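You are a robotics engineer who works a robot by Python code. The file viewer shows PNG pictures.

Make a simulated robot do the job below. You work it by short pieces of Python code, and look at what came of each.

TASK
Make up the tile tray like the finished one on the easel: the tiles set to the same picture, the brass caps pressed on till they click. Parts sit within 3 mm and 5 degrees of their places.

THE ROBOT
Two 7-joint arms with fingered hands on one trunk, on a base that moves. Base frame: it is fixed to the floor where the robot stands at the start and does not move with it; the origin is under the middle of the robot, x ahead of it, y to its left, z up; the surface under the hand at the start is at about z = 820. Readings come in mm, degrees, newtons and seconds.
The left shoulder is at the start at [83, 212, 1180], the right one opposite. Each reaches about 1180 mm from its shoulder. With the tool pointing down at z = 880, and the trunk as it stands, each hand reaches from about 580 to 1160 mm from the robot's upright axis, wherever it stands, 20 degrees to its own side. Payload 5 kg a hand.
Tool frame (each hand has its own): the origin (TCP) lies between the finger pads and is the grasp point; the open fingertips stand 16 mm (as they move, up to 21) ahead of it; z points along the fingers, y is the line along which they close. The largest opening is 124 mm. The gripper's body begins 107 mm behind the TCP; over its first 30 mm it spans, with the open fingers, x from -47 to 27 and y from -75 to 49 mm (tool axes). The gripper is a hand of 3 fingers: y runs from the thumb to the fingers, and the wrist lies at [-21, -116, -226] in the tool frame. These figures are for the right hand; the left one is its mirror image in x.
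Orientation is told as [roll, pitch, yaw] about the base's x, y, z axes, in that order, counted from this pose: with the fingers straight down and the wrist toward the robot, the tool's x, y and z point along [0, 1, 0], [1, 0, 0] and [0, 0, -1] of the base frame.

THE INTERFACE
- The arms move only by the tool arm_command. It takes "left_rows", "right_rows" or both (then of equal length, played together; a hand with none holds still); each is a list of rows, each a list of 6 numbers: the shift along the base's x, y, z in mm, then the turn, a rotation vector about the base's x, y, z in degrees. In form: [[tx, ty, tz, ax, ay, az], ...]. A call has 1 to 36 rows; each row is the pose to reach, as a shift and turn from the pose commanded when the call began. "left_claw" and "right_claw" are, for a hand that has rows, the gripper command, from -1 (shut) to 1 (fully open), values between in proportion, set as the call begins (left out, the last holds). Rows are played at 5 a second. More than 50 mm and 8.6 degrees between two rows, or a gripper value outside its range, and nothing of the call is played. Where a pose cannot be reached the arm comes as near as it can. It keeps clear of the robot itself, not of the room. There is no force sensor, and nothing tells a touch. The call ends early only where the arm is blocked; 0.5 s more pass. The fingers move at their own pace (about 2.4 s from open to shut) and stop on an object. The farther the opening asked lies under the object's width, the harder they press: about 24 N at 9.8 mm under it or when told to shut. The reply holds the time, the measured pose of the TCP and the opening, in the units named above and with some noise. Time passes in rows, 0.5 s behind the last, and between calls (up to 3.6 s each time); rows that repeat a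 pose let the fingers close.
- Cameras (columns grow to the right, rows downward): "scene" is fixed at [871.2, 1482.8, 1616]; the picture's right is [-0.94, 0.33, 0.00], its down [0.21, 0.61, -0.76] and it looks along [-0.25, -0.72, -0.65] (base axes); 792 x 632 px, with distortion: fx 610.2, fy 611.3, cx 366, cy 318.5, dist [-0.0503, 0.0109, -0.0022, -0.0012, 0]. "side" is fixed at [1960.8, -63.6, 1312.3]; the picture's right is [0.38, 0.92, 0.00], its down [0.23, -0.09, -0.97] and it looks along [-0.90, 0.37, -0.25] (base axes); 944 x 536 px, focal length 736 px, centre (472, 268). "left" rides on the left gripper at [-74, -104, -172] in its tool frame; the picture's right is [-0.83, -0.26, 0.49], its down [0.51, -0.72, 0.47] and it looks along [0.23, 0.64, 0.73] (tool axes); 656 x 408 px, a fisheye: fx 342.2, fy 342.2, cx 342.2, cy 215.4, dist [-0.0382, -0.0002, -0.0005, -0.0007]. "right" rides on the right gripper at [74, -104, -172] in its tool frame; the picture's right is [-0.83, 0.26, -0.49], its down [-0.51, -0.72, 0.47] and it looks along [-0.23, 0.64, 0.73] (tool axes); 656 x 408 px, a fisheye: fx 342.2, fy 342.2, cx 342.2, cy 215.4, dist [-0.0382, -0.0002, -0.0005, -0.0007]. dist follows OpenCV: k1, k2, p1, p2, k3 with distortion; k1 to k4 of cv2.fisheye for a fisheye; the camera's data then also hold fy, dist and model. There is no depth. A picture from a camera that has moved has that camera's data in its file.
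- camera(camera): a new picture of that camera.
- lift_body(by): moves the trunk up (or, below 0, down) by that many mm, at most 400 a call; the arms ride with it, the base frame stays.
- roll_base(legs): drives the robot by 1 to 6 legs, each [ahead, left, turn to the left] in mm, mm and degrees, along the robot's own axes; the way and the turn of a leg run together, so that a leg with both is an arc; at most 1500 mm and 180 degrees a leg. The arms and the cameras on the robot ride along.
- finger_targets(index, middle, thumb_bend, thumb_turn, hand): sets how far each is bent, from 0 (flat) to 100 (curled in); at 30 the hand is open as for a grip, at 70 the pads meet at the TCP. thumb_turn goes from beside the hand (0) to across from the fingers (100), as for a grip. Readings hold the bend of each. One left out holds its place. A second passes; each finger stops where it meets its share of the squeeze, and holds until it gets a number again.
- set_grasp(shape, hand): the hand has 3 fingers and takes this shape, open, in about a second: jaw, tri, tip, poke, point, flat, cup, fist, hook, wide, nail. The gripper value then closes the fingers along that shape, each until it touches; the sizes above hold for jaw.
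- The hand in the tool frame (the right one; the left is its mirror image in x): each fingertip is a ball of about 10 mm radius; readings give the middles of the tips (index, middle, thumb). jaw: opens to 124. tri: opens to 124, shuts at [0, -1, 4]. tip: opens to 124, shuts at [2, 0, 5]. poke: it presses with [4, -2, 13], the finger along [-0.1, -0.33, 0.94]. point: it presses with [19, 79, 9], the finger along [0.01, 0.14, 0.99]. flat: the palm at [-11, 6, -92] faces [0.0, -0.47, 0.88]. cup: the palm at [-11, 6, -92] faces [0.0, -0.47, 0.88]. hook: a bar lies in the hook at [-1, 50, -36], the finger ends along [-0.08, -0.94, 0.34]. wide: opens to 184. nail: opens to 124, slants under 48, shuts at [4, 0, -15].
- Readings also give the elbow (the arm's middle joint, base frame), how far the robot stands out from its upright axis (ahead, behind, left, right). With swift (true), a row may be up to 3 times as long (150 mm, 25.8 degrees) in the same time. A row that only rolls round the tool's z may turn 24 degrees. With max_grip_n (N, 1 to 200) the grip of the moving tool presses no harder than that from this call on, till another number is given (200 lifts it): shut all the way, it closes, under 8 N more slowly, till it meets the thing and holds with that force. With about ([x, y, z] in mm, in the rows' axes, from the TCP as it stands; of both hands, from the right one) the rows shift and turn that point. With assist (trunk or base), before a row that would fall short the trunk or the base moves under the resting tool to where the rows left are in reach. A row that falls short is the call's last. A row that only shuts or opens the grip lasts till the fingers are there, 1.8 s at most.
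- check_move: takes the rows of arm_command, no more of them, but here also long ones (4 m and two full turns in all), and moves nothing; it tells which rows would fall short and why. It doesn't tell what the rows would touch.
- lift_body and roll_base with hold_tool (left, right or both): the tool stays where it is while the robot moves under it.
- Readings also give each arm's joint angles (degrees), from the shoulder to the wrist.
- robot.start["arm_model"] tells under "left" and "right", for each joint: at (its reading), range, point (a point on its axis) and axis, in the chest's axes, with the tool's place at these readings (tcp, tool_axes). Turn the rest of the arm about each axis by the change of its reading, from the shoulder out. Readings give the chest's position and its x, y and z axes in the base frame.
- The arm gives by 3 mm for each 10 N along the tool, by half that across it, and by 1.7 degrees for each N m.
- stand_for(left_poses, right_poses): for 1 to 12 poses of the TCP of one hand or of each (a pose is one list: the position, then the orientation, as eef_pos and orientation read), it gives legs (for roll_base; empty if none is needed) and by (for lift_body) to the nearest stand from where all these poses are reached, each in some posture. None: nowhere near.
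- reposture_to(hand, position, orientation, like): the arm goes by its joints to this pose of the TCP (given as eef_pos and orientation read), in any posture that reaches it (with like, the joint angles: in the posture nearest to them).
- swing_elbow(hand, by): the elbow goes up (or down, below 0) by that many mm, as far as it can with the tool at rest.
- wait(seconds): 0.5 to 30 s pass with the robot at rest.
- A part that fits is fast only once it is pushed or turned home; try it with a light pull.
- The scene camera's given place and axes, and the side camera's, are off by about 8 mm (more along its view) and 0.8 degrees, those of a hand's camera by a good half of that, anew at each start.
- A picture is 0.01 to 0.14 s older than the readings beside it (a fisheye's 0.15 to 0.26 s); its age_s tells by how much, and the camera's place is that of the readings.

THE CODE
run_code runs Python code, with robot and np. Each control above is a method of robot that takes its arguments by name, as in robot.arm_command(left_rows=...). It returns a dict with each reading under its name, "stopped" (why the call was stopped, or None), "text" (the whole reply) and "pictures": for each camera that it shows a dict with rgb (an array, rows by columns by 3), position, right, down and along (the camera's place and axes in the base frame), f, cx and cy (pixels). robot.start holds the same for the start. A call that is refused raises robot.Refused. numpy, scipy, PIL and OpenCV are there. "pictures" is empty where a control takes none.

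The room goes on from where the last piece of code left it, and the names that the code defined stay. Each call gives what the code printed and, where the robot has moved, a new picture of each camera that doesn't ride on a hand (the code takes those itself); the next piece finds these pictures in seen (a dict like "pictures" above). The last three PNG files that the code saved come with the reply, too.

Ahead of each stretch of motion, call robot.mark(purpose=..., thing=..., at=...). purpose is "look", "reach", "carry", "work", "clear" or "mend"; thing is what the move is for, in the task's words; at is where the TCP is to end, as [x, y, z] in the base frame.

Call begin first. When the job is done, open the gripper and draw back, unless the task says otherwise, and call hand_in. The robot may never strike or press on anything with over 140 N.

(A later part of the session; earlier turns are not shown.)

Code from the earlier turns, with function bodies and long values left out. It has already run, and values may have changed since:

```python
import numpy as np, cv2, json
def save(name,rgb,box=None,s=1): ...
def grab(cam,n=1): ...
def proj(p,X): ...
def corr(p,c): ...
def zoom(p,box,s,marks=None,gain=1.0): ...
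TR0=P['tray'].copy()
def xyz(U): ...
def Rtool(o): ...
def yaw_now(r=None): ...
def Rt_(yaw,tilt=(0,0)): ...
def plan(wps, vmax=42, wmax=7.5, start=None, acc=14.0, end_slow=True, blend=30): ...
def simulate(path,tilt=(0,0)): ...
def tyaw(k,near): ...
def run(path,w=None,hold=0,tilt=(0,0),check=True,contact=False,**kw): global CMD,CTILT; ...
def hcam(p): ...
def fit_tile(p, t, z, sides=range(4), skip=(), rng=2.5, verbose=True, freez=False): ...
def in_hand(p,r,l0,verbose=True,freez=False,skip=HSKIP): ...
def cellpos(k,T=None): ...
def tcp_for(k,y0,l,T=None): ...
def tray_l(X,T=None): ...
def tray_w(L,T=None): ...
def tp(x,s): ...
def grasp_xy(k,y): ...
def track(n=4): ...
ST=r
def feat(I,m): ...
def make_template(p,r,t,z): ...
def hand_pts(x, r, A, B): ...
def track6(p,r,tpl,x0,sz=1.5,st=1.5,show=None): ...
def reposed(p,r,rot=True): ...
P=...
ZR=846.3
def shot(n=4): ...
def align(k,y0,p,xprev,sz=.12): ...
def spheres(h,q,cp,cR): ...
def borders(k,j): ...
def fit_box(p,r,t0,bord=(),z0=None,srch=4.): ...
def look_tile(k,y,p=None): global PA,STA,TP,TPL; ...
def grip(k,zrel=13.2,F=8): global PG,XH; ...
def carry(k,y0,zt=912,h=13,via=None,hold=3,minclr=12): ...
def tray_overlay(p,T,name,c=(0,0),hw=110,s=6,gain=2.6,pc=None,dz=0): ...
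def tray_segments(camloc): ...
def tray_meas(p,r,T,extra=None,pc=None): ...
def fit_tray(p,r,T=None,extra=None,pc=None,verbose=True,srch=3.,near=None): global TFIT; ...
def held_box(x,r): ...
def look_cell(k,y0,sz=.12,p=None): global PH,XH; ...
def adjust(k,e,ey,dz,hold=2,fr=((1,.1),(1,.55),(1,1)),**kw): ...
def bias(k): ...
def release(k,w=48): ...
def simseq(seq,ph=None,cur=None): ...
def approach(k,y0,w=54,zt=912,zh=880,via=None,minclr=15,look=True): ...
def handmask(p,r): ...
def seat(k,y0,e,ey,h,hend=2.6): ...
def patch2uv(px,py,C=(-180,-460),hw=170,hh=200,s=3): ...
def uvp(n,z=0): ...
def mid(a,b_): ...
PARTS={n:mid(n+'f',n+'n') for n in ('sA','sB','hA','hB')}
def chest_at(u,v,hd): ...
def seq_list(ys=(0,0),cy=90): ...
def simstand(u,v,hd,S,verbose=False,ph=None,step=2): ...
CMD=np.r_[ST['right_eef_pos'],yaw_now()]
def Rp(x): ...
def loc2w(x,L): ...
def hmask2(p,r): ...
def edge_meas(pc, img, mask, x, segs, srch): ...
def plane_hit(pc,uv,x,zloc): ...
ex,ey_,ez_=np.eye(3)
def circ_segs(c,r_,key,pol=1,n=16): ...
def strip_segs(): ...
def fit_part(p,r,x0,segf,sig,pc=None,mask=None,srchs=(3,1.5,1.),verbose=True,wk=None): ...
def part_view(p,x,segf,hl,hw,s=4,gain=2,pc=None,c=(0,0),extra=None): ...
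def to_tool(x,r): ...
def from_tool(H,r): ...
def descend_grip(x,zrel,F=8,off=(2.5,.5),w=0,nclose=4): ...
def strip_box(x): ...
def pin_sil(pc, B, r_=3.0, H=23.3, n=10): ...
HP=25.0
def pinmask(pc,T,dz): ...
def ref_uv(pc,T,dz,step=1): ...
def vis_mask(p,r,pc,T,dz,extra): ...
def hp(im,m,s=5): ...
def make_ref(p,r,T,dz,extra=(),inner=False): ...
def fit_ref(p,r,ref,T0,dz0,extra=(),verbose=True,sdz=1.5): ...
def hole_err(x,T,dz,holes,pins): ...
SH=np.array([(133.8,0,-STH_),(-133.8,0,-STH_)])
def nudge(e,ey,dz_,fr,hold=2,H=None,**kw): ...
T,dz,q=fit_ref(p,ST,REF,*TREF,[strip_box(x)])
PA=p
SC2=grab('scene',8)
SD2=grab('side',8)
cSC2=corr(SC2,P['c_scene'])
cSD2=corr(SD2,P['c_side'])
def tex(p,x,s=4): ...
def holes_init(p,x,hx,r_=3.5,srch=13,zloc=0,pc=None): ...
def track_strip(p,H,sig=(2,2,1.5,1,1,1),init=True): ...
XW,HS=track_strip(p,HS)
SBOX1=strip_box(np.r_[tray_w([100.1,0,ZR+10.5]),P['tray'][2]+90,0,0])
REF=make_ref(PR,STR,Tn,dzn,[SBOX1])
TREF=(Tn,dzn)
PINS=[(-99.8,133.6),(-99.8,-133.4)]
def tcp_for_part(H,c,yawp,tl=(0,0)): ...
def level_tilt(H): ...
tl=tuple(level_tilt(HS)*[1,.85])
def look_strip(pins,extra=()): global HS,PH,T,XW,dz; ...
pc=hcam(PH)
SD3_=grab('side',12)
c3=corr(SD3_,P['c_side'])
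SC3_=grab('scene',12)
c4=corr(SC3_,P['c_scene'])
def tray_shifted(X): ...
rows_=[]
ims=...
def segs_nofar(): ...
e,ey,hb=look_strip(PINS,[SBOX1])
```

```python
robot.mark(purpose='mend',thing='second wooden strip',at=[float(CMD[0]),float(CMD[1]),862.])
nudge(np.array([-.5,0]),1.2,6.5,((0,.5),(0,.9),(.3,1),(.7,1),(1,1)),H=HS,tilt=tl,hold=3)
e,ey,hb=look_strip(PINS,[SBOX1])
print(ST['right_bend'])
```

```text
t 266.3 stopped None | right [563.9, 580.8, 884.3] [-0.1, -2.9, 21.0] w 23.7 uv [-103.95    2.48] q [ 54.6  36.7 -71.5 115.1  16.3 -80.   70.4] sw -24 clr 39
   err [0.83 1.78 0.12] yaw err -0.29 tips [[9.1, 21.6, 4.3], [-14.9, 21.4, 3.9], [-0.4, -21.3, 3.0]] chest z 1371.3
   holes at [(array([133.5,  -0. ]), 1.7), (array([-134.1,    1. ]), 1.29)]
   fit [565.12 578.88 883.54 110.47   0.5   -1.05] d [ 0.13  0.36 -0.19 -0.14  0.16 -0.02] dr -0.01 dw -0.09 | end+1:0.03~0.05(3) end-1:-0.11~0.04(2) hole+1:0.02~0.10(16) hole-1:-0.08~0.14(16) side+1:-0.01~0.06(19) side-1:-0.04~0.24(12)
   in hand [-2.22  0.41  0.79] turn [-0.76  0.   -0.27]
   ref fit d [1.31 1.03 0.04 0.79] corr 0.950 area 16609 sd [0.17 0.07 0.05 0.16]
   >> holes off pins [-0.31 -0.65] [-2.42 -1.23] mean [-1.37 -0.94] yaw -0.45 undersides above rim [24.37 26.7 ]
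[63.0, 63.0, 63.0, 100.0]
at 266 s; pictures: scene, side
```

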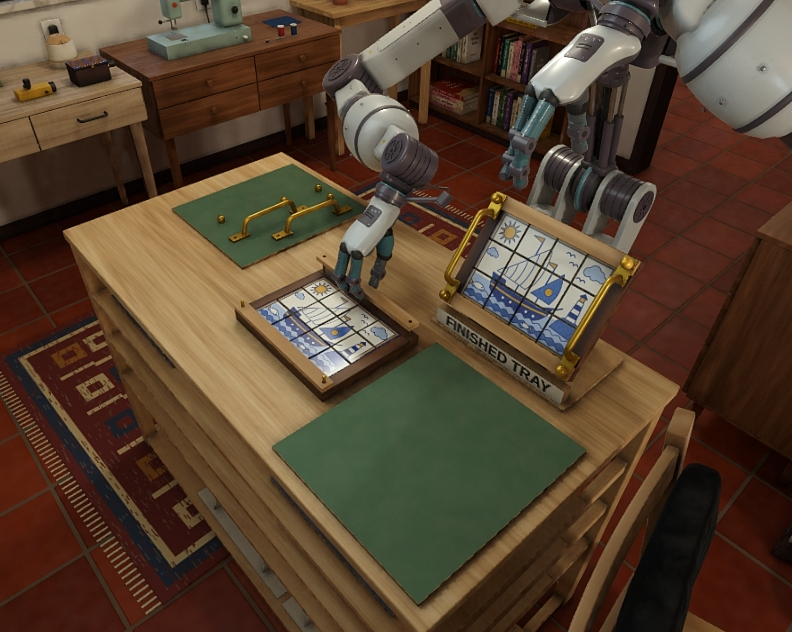

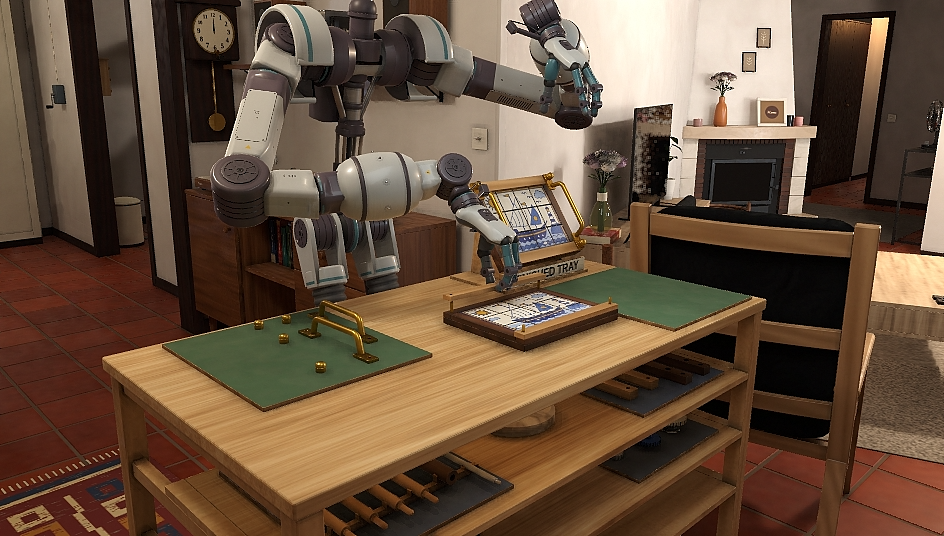

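```python
nudge(np.array([-1.15,-.8]),-.33,-4.6,((.6,0),(1,.1),(1,.4),(1,.7),(1,1)),H=HS,tilt=tl)
e,ey,hb=look_strip(PINS,[SBOX1])
save('a.png',np.hstack([part_view(PH,XW,strip_segs,25,22,s=12,c=(sg*128,0),gain=2.5) for sg in (1,-1)]))
```

```text
t 267.8 stopped None | right [565.0, 580.9, 880.0] [0.0, -2.9, 21.6] w 23.7 uv [-102.89    2.18] q [ 55.   36.9 -72.4 114.6  16.4 -79.   70.5] sw -23 clr 39
   err [1.15 0.73 0.42] yaw err -0.02 tips [[9.1, 21.6, 4.3], [-14.9, 21.4, 3.9], [-0.4, -21.3, 3.0]] chest z 1371.1
   holes at [(array([133.8,   0.3]), 1.78), (array([-133.8,   -0.3]), 1.24)]
   fit [566.36 579.44 878.81 110.93   0.71  -1.03] d [ 0.12  0.44 -0.43 -0.29  0.31  0.02] dr 0.02 dw -0.07 | end+1:-0.11~0.01(3) end-1:-0.28~0.07(2) hole+1:0.04~0.11(16) hole-1:-0.08~0.11(16) side+1:0.00~0.05(19) side-1:-0.06~0.21(13)
   in hand [-1.86  0.67  1.23] turn [-0.73 -0.31 -0.14]
   ref fit d [ 0.61 -0.1   0.06  1.56] corr 0.949 area 16408 sd [0.17 0.07 0.05 0.15]
   >> holes off pins [1.09 0.22] [ 1.02 -0.36] mean [ 1.05 -0.07] yaw -0.02 undersides above rim [18.38 21.69]
at 268 s; pictures: scene, side, a.png
```

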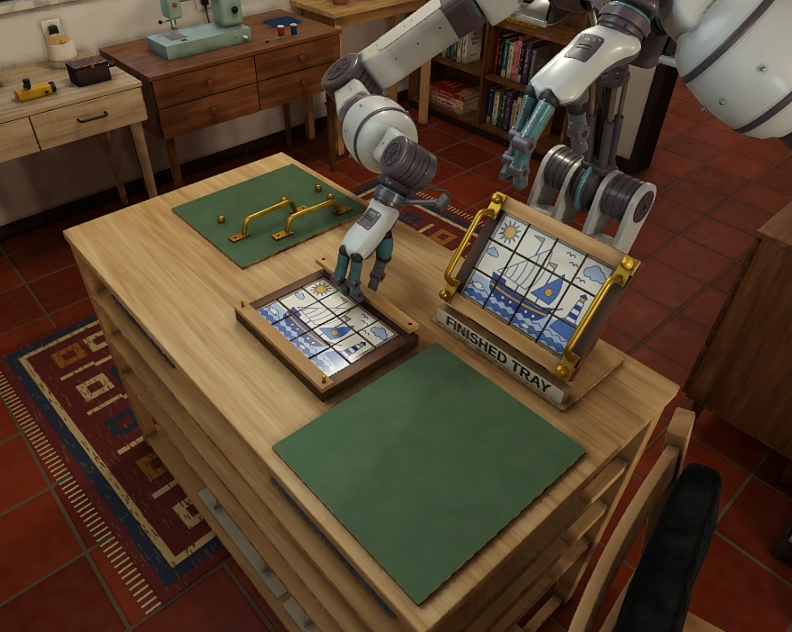

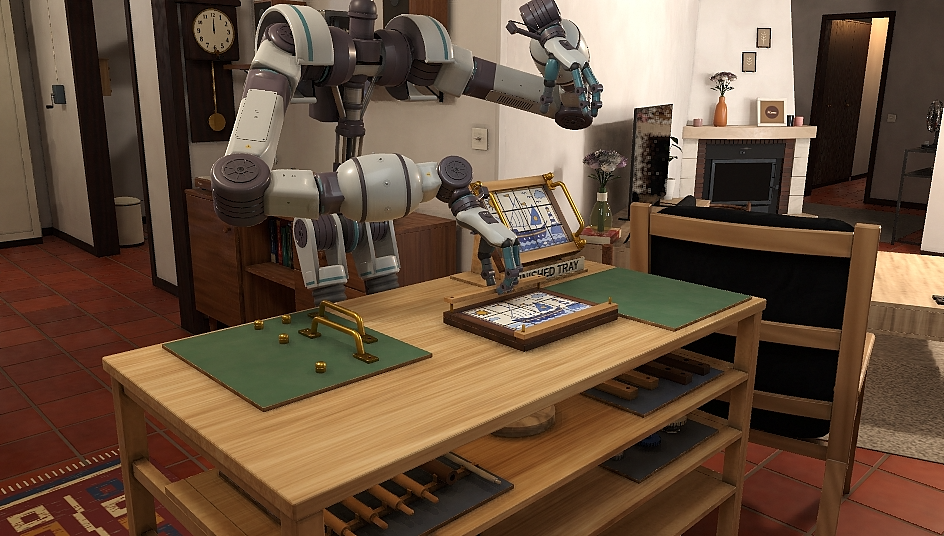

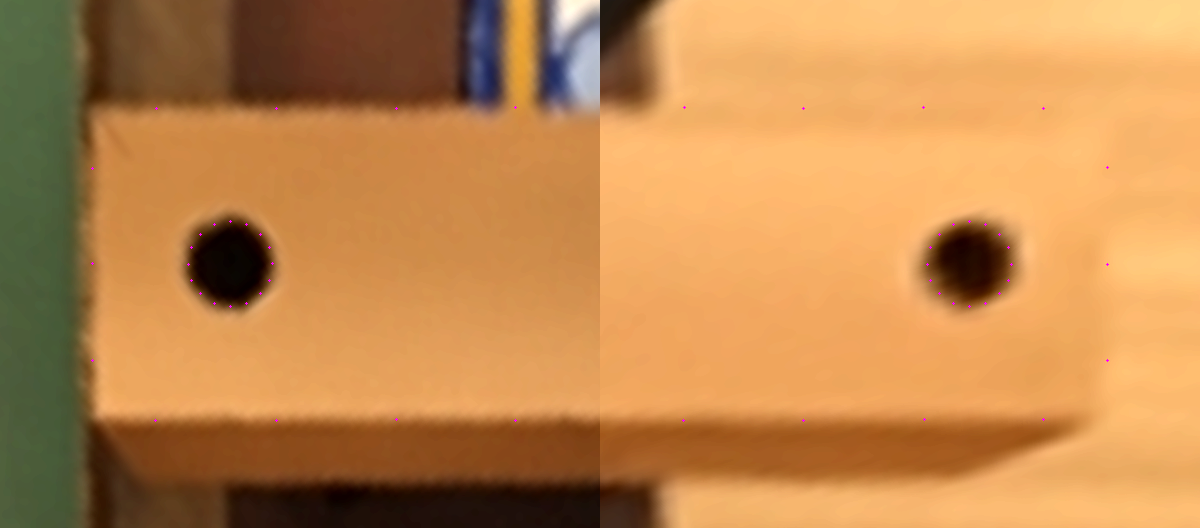

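```python
nudge(np.array([.45,-.05]),0,-5.5,((1,.15),(1,.45),(1,.75),(1,1)),H=HS,tilt=tl)
e,ey,hb=look_strip(PINS,[SBOX1])
if hb.max()<18 and abs(ST['right_eef_pos'][2]-CMD[2])<2.2:
    robot.mark(purpose='carry',thing='second wooden strip',at=[float(CMD[0]),float(CMD[1]),862.])
    R=Rtool(ST['right_orientation']); low=min((np.array([x_,22,17.])@R.T+ST['right_eef_pos'])[2] for x_ in (9,-15))-ZR-dz; print('nails above tiles',low)
    nudge(e*.4,0,-(low-.8),((1,.2),(1,.55),(1,.85),(1,1)),H=HS,tilt=tl)
    PH=shot(6); XW,HS=track_strip(PH,HS,init=False); T,dz,q=fit_ref(PH,ST,REF,*TREF,[strip_box(XW),SBOX1]); hole_err(XW,T,dz,SH,PINS)
save('a.png',zoom(PH,(100,100,540,408),3,gain=1.8))
```

```text
t 269.1 stopped None | right [563.8, 581.4, 873.0] [0.1, -2.8, 21.5] w 23.7 uv [-103.83    3.07] q [ 54.7  36.7 -72.5 114.2  16.  -78.6  70.6] sw -23 clr 37
   err [ 0.39  1.34 -1.08] yaw err -0.12 tips [[9.1, 21.6, 4.3], [-14.9, 21.4, 3.9], [-0.4, -21.3, 3.0]] chest z 1371.1
   holes at [(array([134.5,  -1.7]), 1.25), (array([-133.1,    0.7]), 1.13)]
   fit [565.16 579.64 871.95 110.92   0.08  -0.8 ] d [-0.23 -1.09  0.15  0.58 -0.53  0.13] dr 0.02 dw -0.06 | end+1:-0.04~0.03(3) end-1:-0.20~0.00(1) hole+1:0.05~0.28(15) hole-1:-0.19~0.21(16) side+1:0.01~0.07(19) side-1:-0.04~0.31(16)
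   in hand [-2.13  0.57  1.08] turn [-0.6   0.22 -0.2 ]
   ref fit d [ 0.1   0.16 -0.07 -0.91] corr 0.955 area 16883 sd [0.16 0.07 0.04 0.14]
   >> holes off pins [0.08 0.32] [ 0.6  -0.28] mean [0.34 0.02] yaw 0.11 undersides above rim [15.47 15.83]
nails above tiles 11.265341141365102
t 270.4 stopped None | right [565.0, 582.0, 863.0] [0.1, -2.8, 21.5] w 23.6 uv [-102.5     3.21] q [ 54.   36.6 -72.7 113.4  15.2 -77.7  70.7] sw -23 clr 35
   err [ 1.71  2.   -0.61] yaw err -0.12 tips [[9.1, 21.6, 4.3], [-14.9, 21.4, 3.9], [-0.4, -21.3, 3.0]] chest z 1371.1
   fit [566.33 580.68 861.78 110.58   0.35  -0.84] d [-0.04  0.44 -0.17 -0.34  0.27 -0.04] dr 0.29 dw -0.02 | end+1:-0.03~0.05(3) end-1:-0.43~0.86(3) hole+1:-0.05~0.29(15) hole-1:0.08~0.39(15) side+1:0.03~0.05(19) side-1:-0.07~0.14(14)
   in hand [-1.71  0.69  1.25] turn [-0.64 -0.06  0.12]
   ref fit d [ 1.32  0.79 -0.09  0.15] corr 0.969 area 16770 sd [0.16 0.07 0.04 0.13]
   >> holes off pins [0.93 0.63] [-0.04  0.04] mean [0.45 0.33] yaw -0.21 undersides above rim [3.61 5.23]
at 270 s; pictures: scene, side, a.png
```

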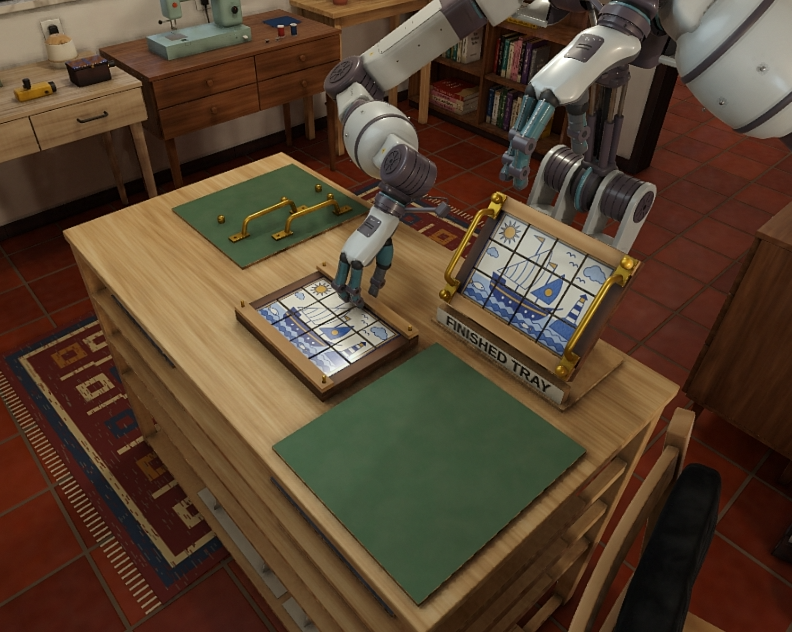

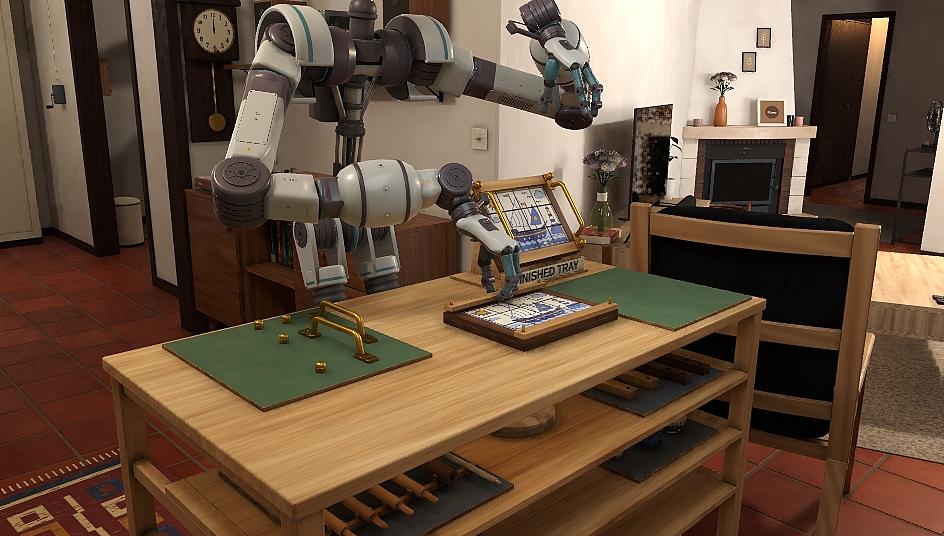

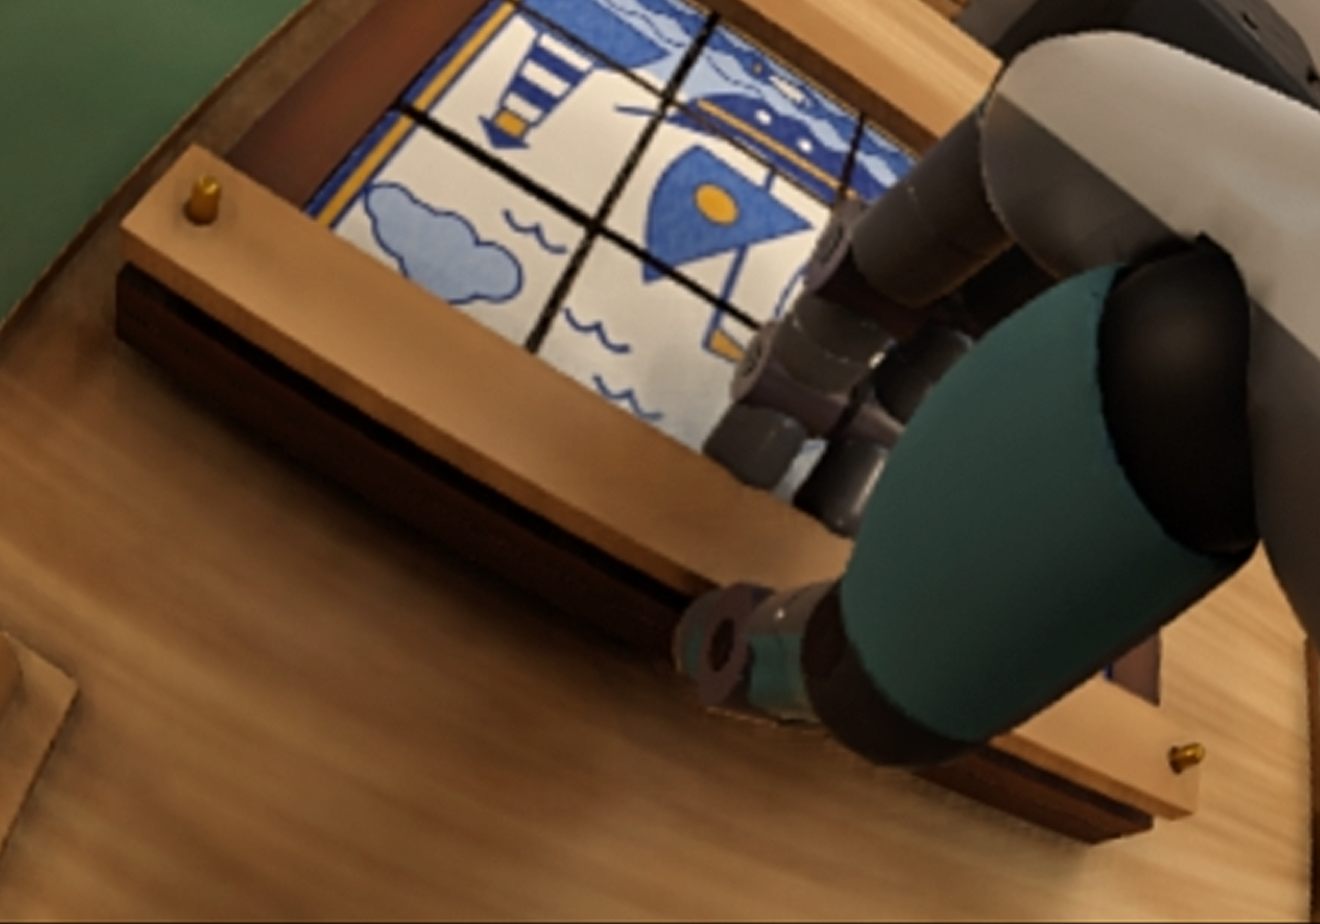

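```python
robot.mark(purpose='clear',thing='second wooden strip',at=[float(CMD[0]),float(CMD[1]),935.])
run(np.array([CMD]*3),w=36,contact=True,check=False,tilt=tl)
p=shot(6); PS2=p; STS2=ST; save('c.png',zoom(p,(100,100,540,408),3,gain=1.8))
x=XW.copy(); x[5]=0; x[4]=0; x[2]-=4.5
x=fit_part(p,ST,x,strip_segs,[2,2,1.5,1,.3,.3],wk={'hole':.2}); T,dz,q=fit_ref(p,ST,REF,*TREF,[strip_box(x),SBOX1]); hole_err(x,T,dz,SH,PINS)
# handles: side-on views rectified to the handle's own upright plane
def plane_view(pc,rgb,x,hl,z0,z1,s=5,gain=2):
    a=hl-(np.arange(int(2*hl*s))+.5)/s; z_=z1-(np.arange(int((z1-z0)*s))+.5)/s; A,Zz=np.meshgrid(a,z_)
    uv=proj(pc,loc2w(x,np.stack([A,0*A,Zz],-1))).astype(np.float32); return np.clip(cv2.remap(rgb,uv[...,0],uv[...,1],cv2.INTER_CUBIC)*float(gain),0,255).astype(np.uint8)
XHD={}
for n in ('hA','hB'):
    U_,ya=PARTS[n]; XHD[n]=np.r_[xyz([U_[0],U_[1],834]),TR0[2]+ya+180,0,0]
pcA=hcam(PA)
ims=[plane_view(pcA,PA['rgb'],XHD['hB'],120,-15,65),plane_view(cSD2,SD2['rgb'],XHD['hA'],120,-15,65,gain=1.3),plane_view(cSC2,SC2['rgb'],XHD['hA'],120,-15,65,gain=1.5)]
for im in ims:
    for z_ in range(0,61,10): cv2.line(im,(590,int((65-z_)*5)),(610,int((65-z_)*5)),(255,0,255),1)
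save('a.png',np.vstack(ims))
```

```text
t 271.5 stopped None | right [564.9, 582.0, 863.1] [0.1, -2.8, 21.5] w 34.2 uv [-102.59    3.24] q [ 53.9  36.6 -72.7 113.4  15.2 -77.7  70.7] sw -23 clr 34
   err [ 1.61  2.   -0.51] yaw err -0.12 tips [[9.2, 27.3, 4.8], [-14.6, 26.8, 4.1], [0.0, -27.7, 4.0]] chest z 1371.1
   fit [566.37 580.33 856.2  111.04   0.02   0.12] d [ 0.04 -0.35 -1.08  0.45  0.02  0.12] dr 0.20 dw -0.15 | end+1:-0.01~0.01(3) end-1:-0.04~0.18(3) hole+1:0.04~0.22(13) hole-1:-0.07~0.31(13) side+1:-0.00~0.05(19) side-1:-0.01~0.07(15)
   ref fit d [ 1.27  0.8  -0.05  0.02] corr 0.967 area 17074 sd [0.16 0.07 0.04 0.13]
   >> holes off pins [-0.27  0.39] [ 0.71 -0.21] mean [0.22 0.09] yaw 0.21 undersides above rim [-1.09 -0.98]
at 272 s; pictures: scene, side, c.png, a.png
```

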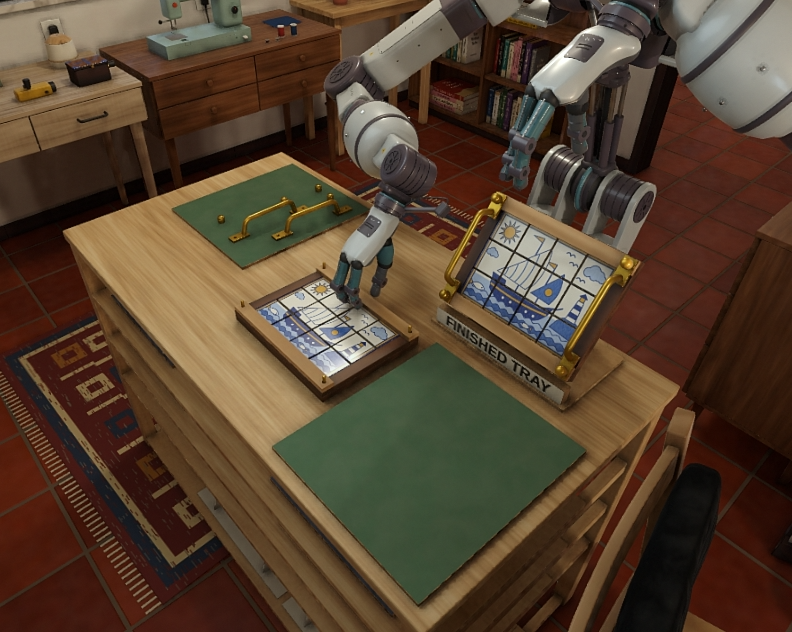

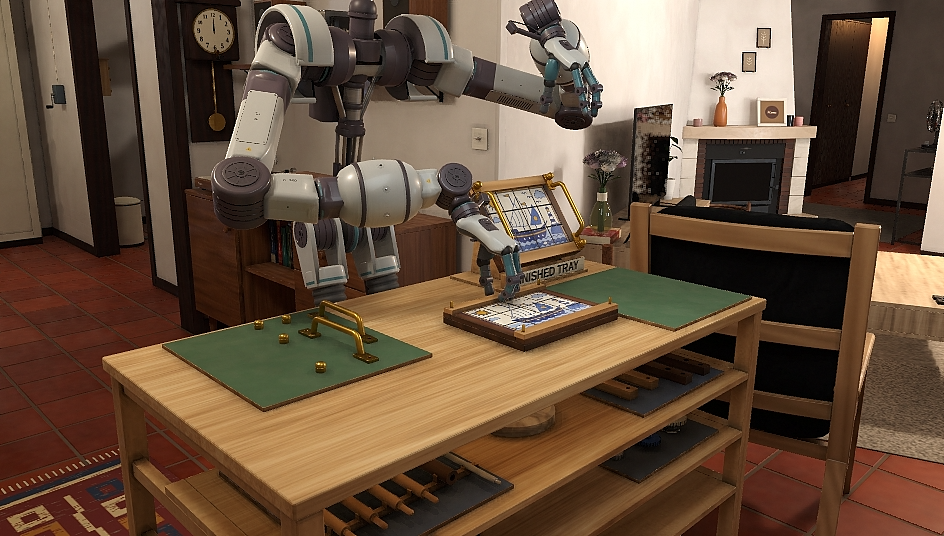

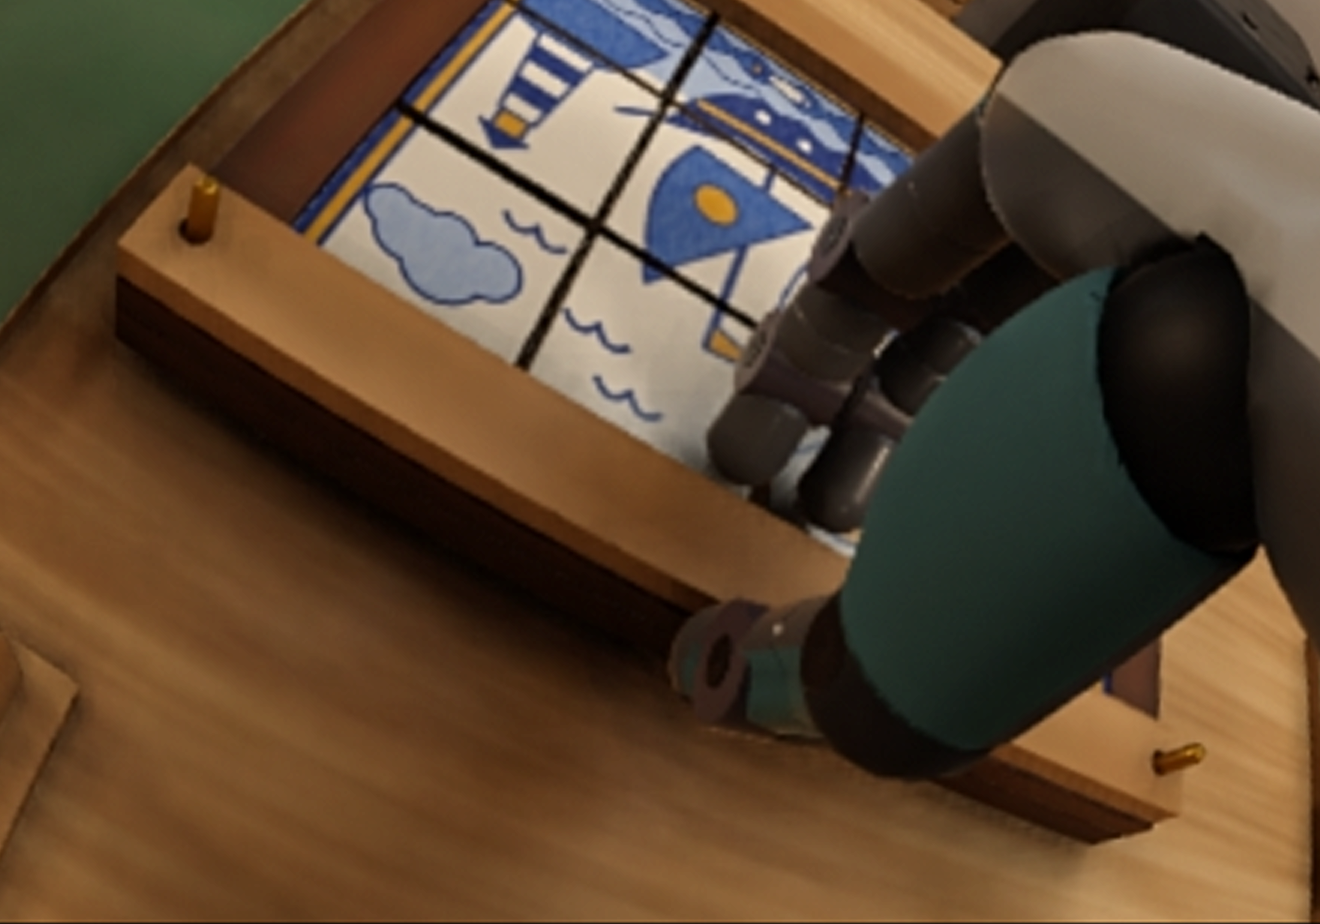

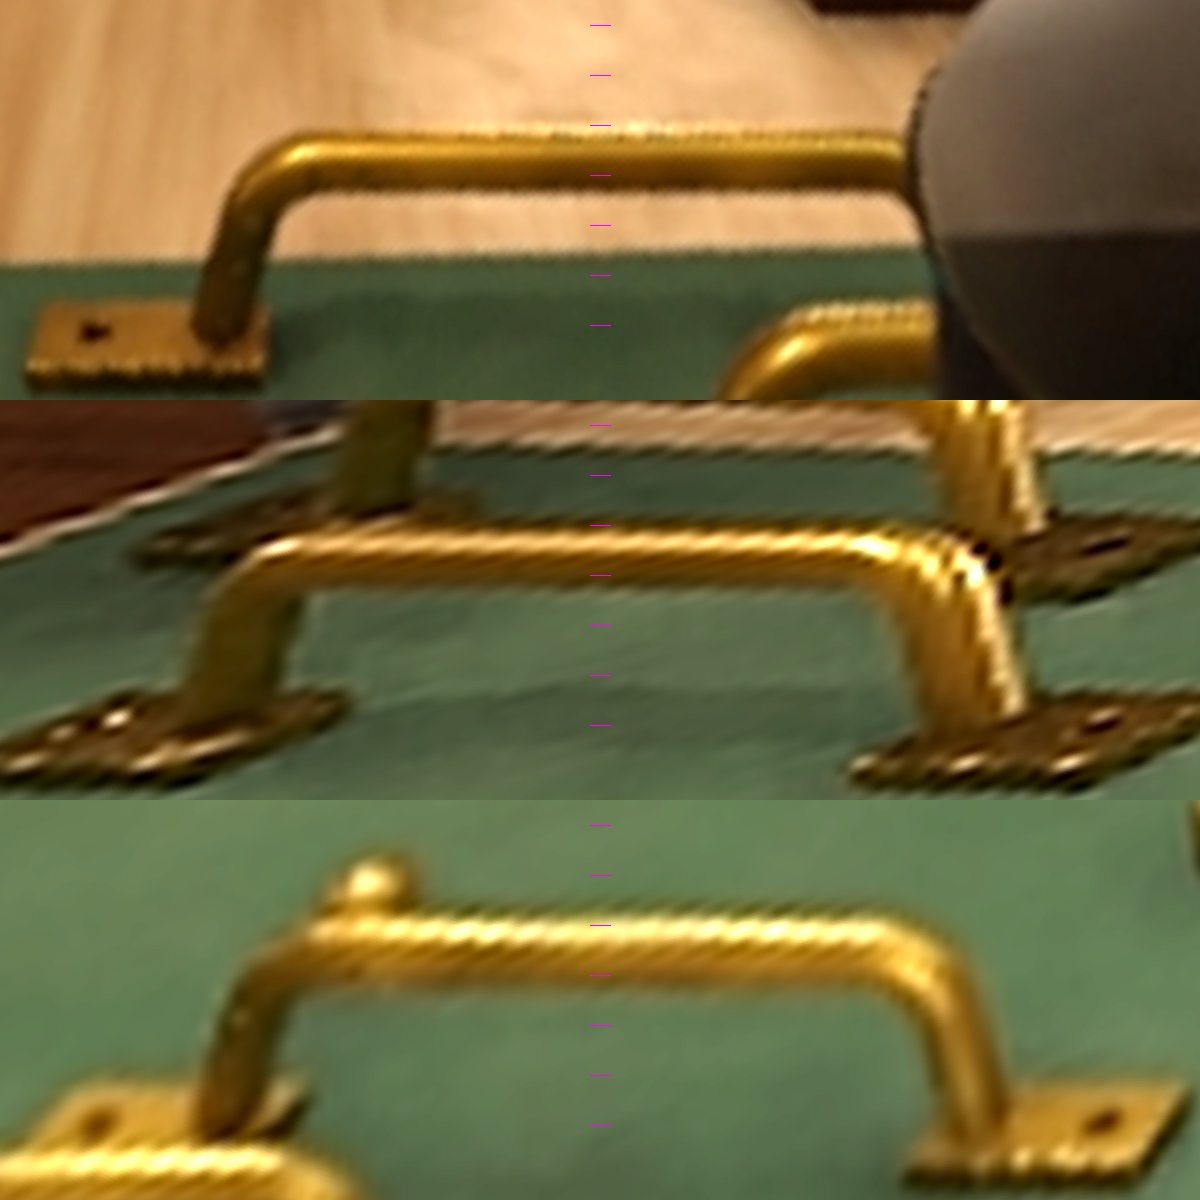

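```python
x=XHD['hB']; y=(x[3]-90-TR0[2]+110)%360-110; g=x[:3]*[1,1,0]+Rt_(y)@[2.5,.5,0]
robot.mark(purpose='reach',thing='brass handle',at=[float(g[0]),float(g[1]),871.])
path=plan([(np.r_[CMD[:2],925],CMD[3]),(g+[0,0,925],y),(g+[0,0,900],y)],start=CMD,wmax=8.2); o=simulate(path); assert o[:,0].min()>25
r=run(path,w=34,hold=2,contact=True,tilt=(0,0))
p=shot(8); PA=p; STA=ST
save('b.png',part_view(p,x,lambda:[],125,45,s=5,gain=2)); save('a.png',zoom(p,(0,0,656,408),2,gain=1.6))
```

```text
sim rows 16 min-norm: clr 40 mar 23 sw -24..7 end 7 err 0.0002 | fixed swivel: clr 40 mar 23
t 275.2 stopped None | right [576.2, 231.4, 899.9] [0.2, 0.0, 109.2] w 35.2 uv [-216.92 -328.39] q [ 61.   73.8 -74.  102.5 113.2 -58.3 -77.7] sw 7 clr 376
   err [-0.62  0.93 -0.1 ] yaw err -0.32 tips [[8.0, 26.4, 5.7], [-14.6, 26.8, 4.1], [0.0, -27.7, 4.0]] chest z 1371.7
at 275 s; pictures: scene, side, b.png, a.png
```

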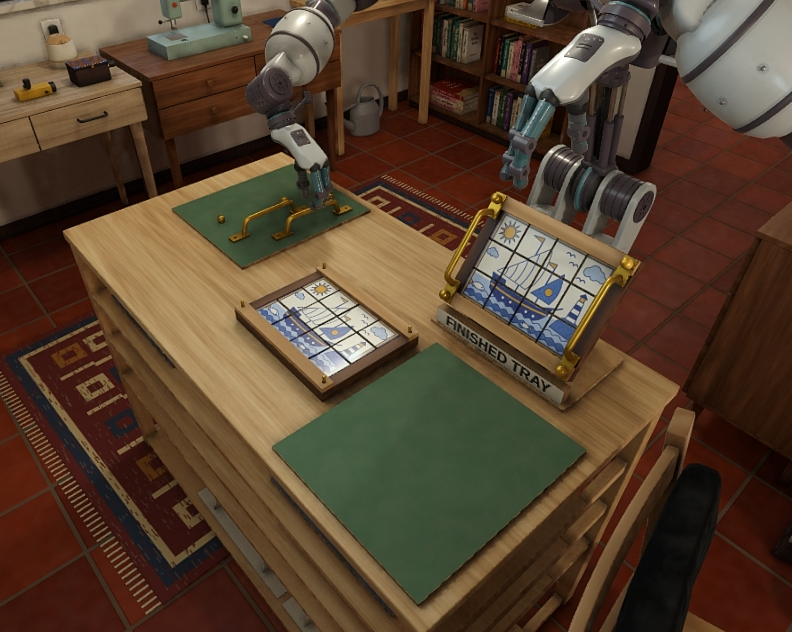

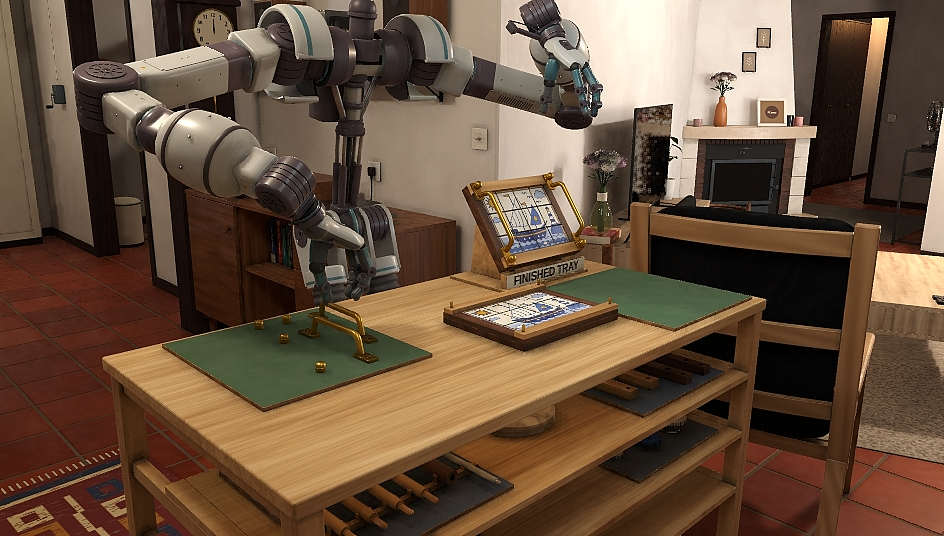

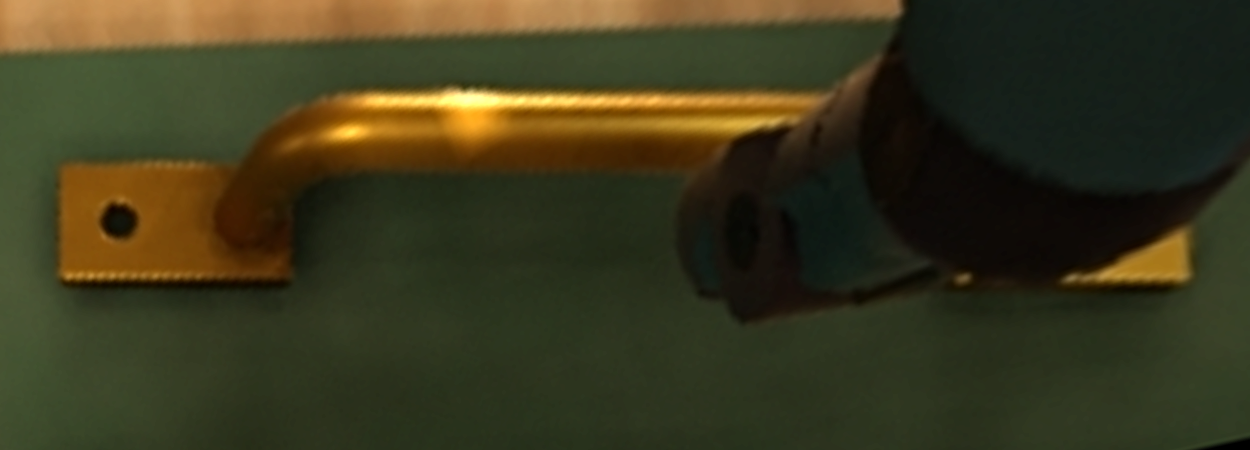

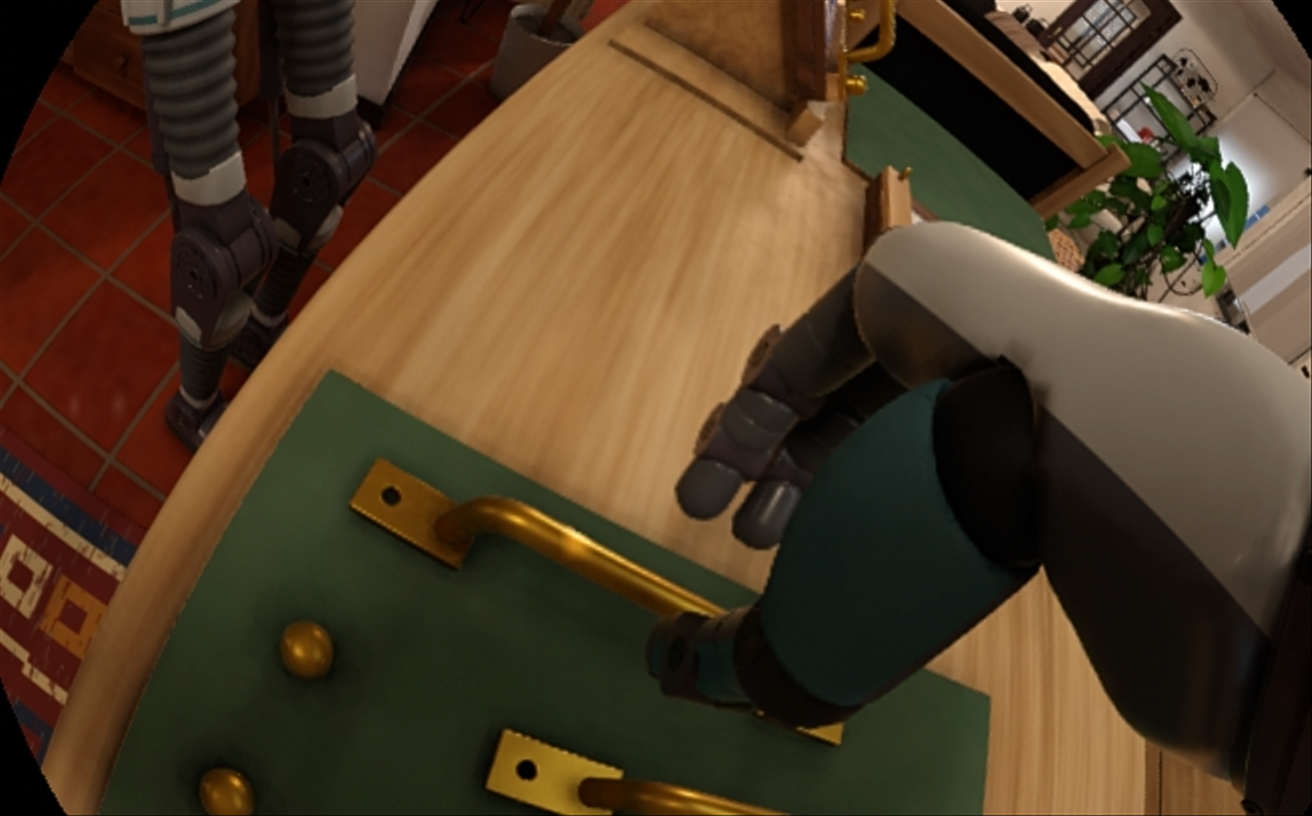

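```python
HDIM=dict(l=112.4,i=66.4,w=11.7,h=100.1,r=3.5,H=35.,R=6.,t=5.5)
def handle_segs_for(pc,x):
    D=HDIM; cl=(pc['position']-x[:3])@Rp(x); kf=np.hypot(1,cl[1]/(cl[2]-D['H']))
    def f():
        S=[]
        for sg in (1,-1):
            for s in (-7,0,7): S.append((np.array([sg*D['l'],s,0]),ey_,ex*sg,3.2,0,'end%+d'%sg))
            S+=circ_segs([sg*D['h'],0,0],D['r'],'hole%+d'%sg,pol=0)
            for s in (72,79,86,93,100,107): S.append((np.array([sg*s,D['w'],0]),ex,ey_,3.3,0,'sideN%+d'%sg))
            for s in (93,100,107): S.append((np.array([sg*s,-D['w'],0]),ex,-ey_,3.3,0,'sideF%+d'%sg))
            for s in np.arange(-45,51,7.): S.append((np.array([s,sg*D['R']*kf,D['H']]),ex,ey_*sg,3.3,0,'bar%+d'%sg))
        return S
    return f
def fit_handle(p,r,x0,sig,**kw):
    f=handle_segs_for(hcam(p),x0); return fit_part(p,r,x0,f,sig,**kw),f
XHB,f_=fit_handle(PA,STA,XHD['hB']+[0,0,1,0,0,0],[3,3,2,1,.05,.05],srchs=(2.5,1.5,1.))
save('b.png',np.vstack([part_view(PA,XHB,f_,125,35,s=5,gain=2),np.hstack([part_view(PA,XHB,f_,31.25,20,s=10,c=(sg*90,0),gain=2) for sg in (1,-1)])]))
```

```text
fit [577.77 231.72 831.93 199.36   0.01  -0.01] d [-1.57  0.89 -3.07 -0.17  0.01 -0.01] dr 0.11 dw -0.02 | bar+1:-0.12~0.06(6) bar-1:-0.19~0.17(8) end+1:-0.34~0.00(3) end-1:2.26~0.00(1) hole+1:-0.01~0.15(16) sideF+1:0.02~0.26(3) sideN+1:0.00~0.07(6) sideN-1:-0.16~0.38(6)
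at 275 s; pictures: b.png
```

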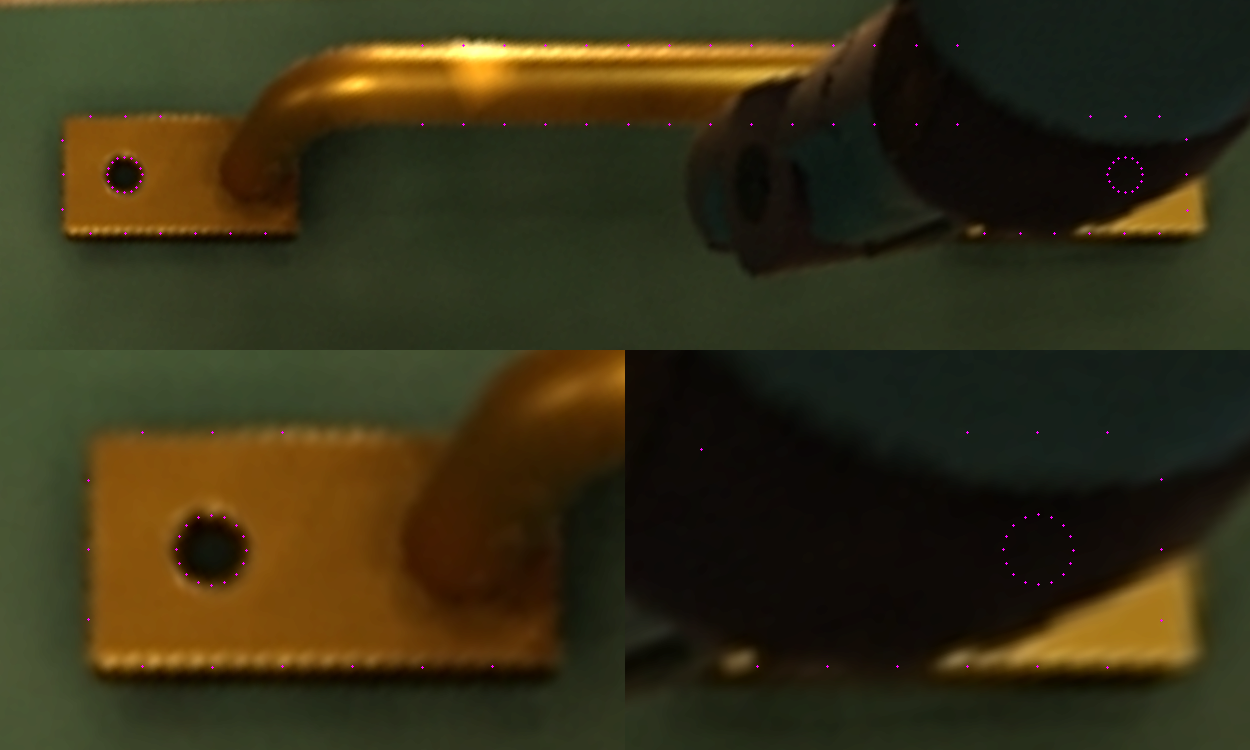

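```python
HDIM.update(l=112.3,h=100.3,H=34.6,R=5.9,r=3.6)
XHB,f_=fit_handle(PA,STA,XHD['hB']+[0,0,1,0,0,0],[3,3,.15,1,.05,.05],srchs=(2.5,1.5,1.))
def grip_handle(x,zb=2.8,F=18):
    y=(x[3]-90-TR0[2]+110)%360-110
    g=x[:3]+[0,0,HDIM['H']+zb]+Rt_(y)@[2.5,0,0]; d=np.r_[g-ST['right_eef_pos'],y-yaw_now()]; print('move',d); assert abs(d[3])<8 and np.linalg.norm(d[:2])<8
    run(np.array([CMD+d*[a,a,b_,a] for a,b_ in [(.6,.2),(1,.5),(1,.8),(1,1)]]),contact=True,check=False)
    run(np.array([CMD]*4),w=0,contact=True,check=False,max_grip_n=F)
grip_handle(XHB)
p=shot(8); PG=p; STG=ST; print(ST['right_bend'])
x=holes_init(p,XHB,HDIM['h'],srch=7); XG,f_=fit_handle(p,ST,x,[3,3,2,1,.2,1.5],srchs=(2.5,1.5,1.)); HS=to_tool(XG,ST); HS0=HS; print(HS[0])
save('b.png',np.vstack([part_view(p,XG,f_,125,35,s=5,gain=2),np.hstack([part_view(p,XG,f_,31.25,20,s=10,c=(sg*90,0),gain=2) for sg in (1,-1)])]))
save('a.png',zoom(p,(260,200,420,380),5,gain=2.5))
```

```text
fit [578.67 230.64 834.99 199.37   0.02  -0.02] d [-0.68 -0.19 -0.01 -0.15  0.02 -0.02] dr -0.03 dw -0.14 | bar+1:-0.06~0.08(6) bar-1:-0.22~0.18(7) end+1:-0.20~0.01(3) end-1:0.25~0.00(1) hole+1:-0.01~0.15(16) sideF+1:0.01~0.26(3) sideN+1:-0.02~0.06(6) sideN-1:-0.10~0.32(6)
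move [  0.11  -1.59 -27.51   0.17]
t 276.4 stopped None | right [577.9, 229.4, 872.9] [0.3, 0.0, 109.8] w 35.2 uv [-216.05 -330.86] q [ 59.2  72.4 -74.2 100.2 113.  -57.4 -80.1] sw 7 clr 379
   err [0.97 0.52 0.41] yaw err 0.11 tips [[8.0, 26.4, 5.7], [-14.6, 26.8, 4.1], [0.0, -27.7, 4.0]] chest z 1371.7
t 277.7 stopped None | right [578.0, 229.6, 873.2] [0.3, 0.0, 109.8] w 9.2 uv [-215.88 -330.71] q [ 59.2  72.4 -74.2 100.3 113.  -57.4 -80.1] sw 7 clr 378
   err [1.07 0.72 0.71] yaw err 0.11 tips [[8.0, 15.3, 5.2], [-14.8, 15.1, 4.8], [-0.4, -16.5, 3.5]] chest z 1371.7
[67.0, 67.0, 67.0, 100.0]
   holes at [(array([100.3,   0.3]), 1.28), (array([-100.3,    0.3]), 1.4)]
   fit [578.62 230.69 834.34 199.38   0.24  -0.23] d [-0.16  0.36 -0.65  0.01  0.22 -0.21] dr -0.10 dw -0.03 | bar+1:-0.08~0.02(5) bar-1:-0.19~0.03(3) end+1:-0.04~0.03(3) end-1:0.05~0.06(2) hole+1:-0.01~0.14(16) sideF+1:-0.06~0.05(3) sideN+1:0.01~0.07(6) sideN-1:-0.01~0.01(2)
[-1.15  0.82 38.86]
at 278 s; pictures: scene, side, b.png, a.png
```

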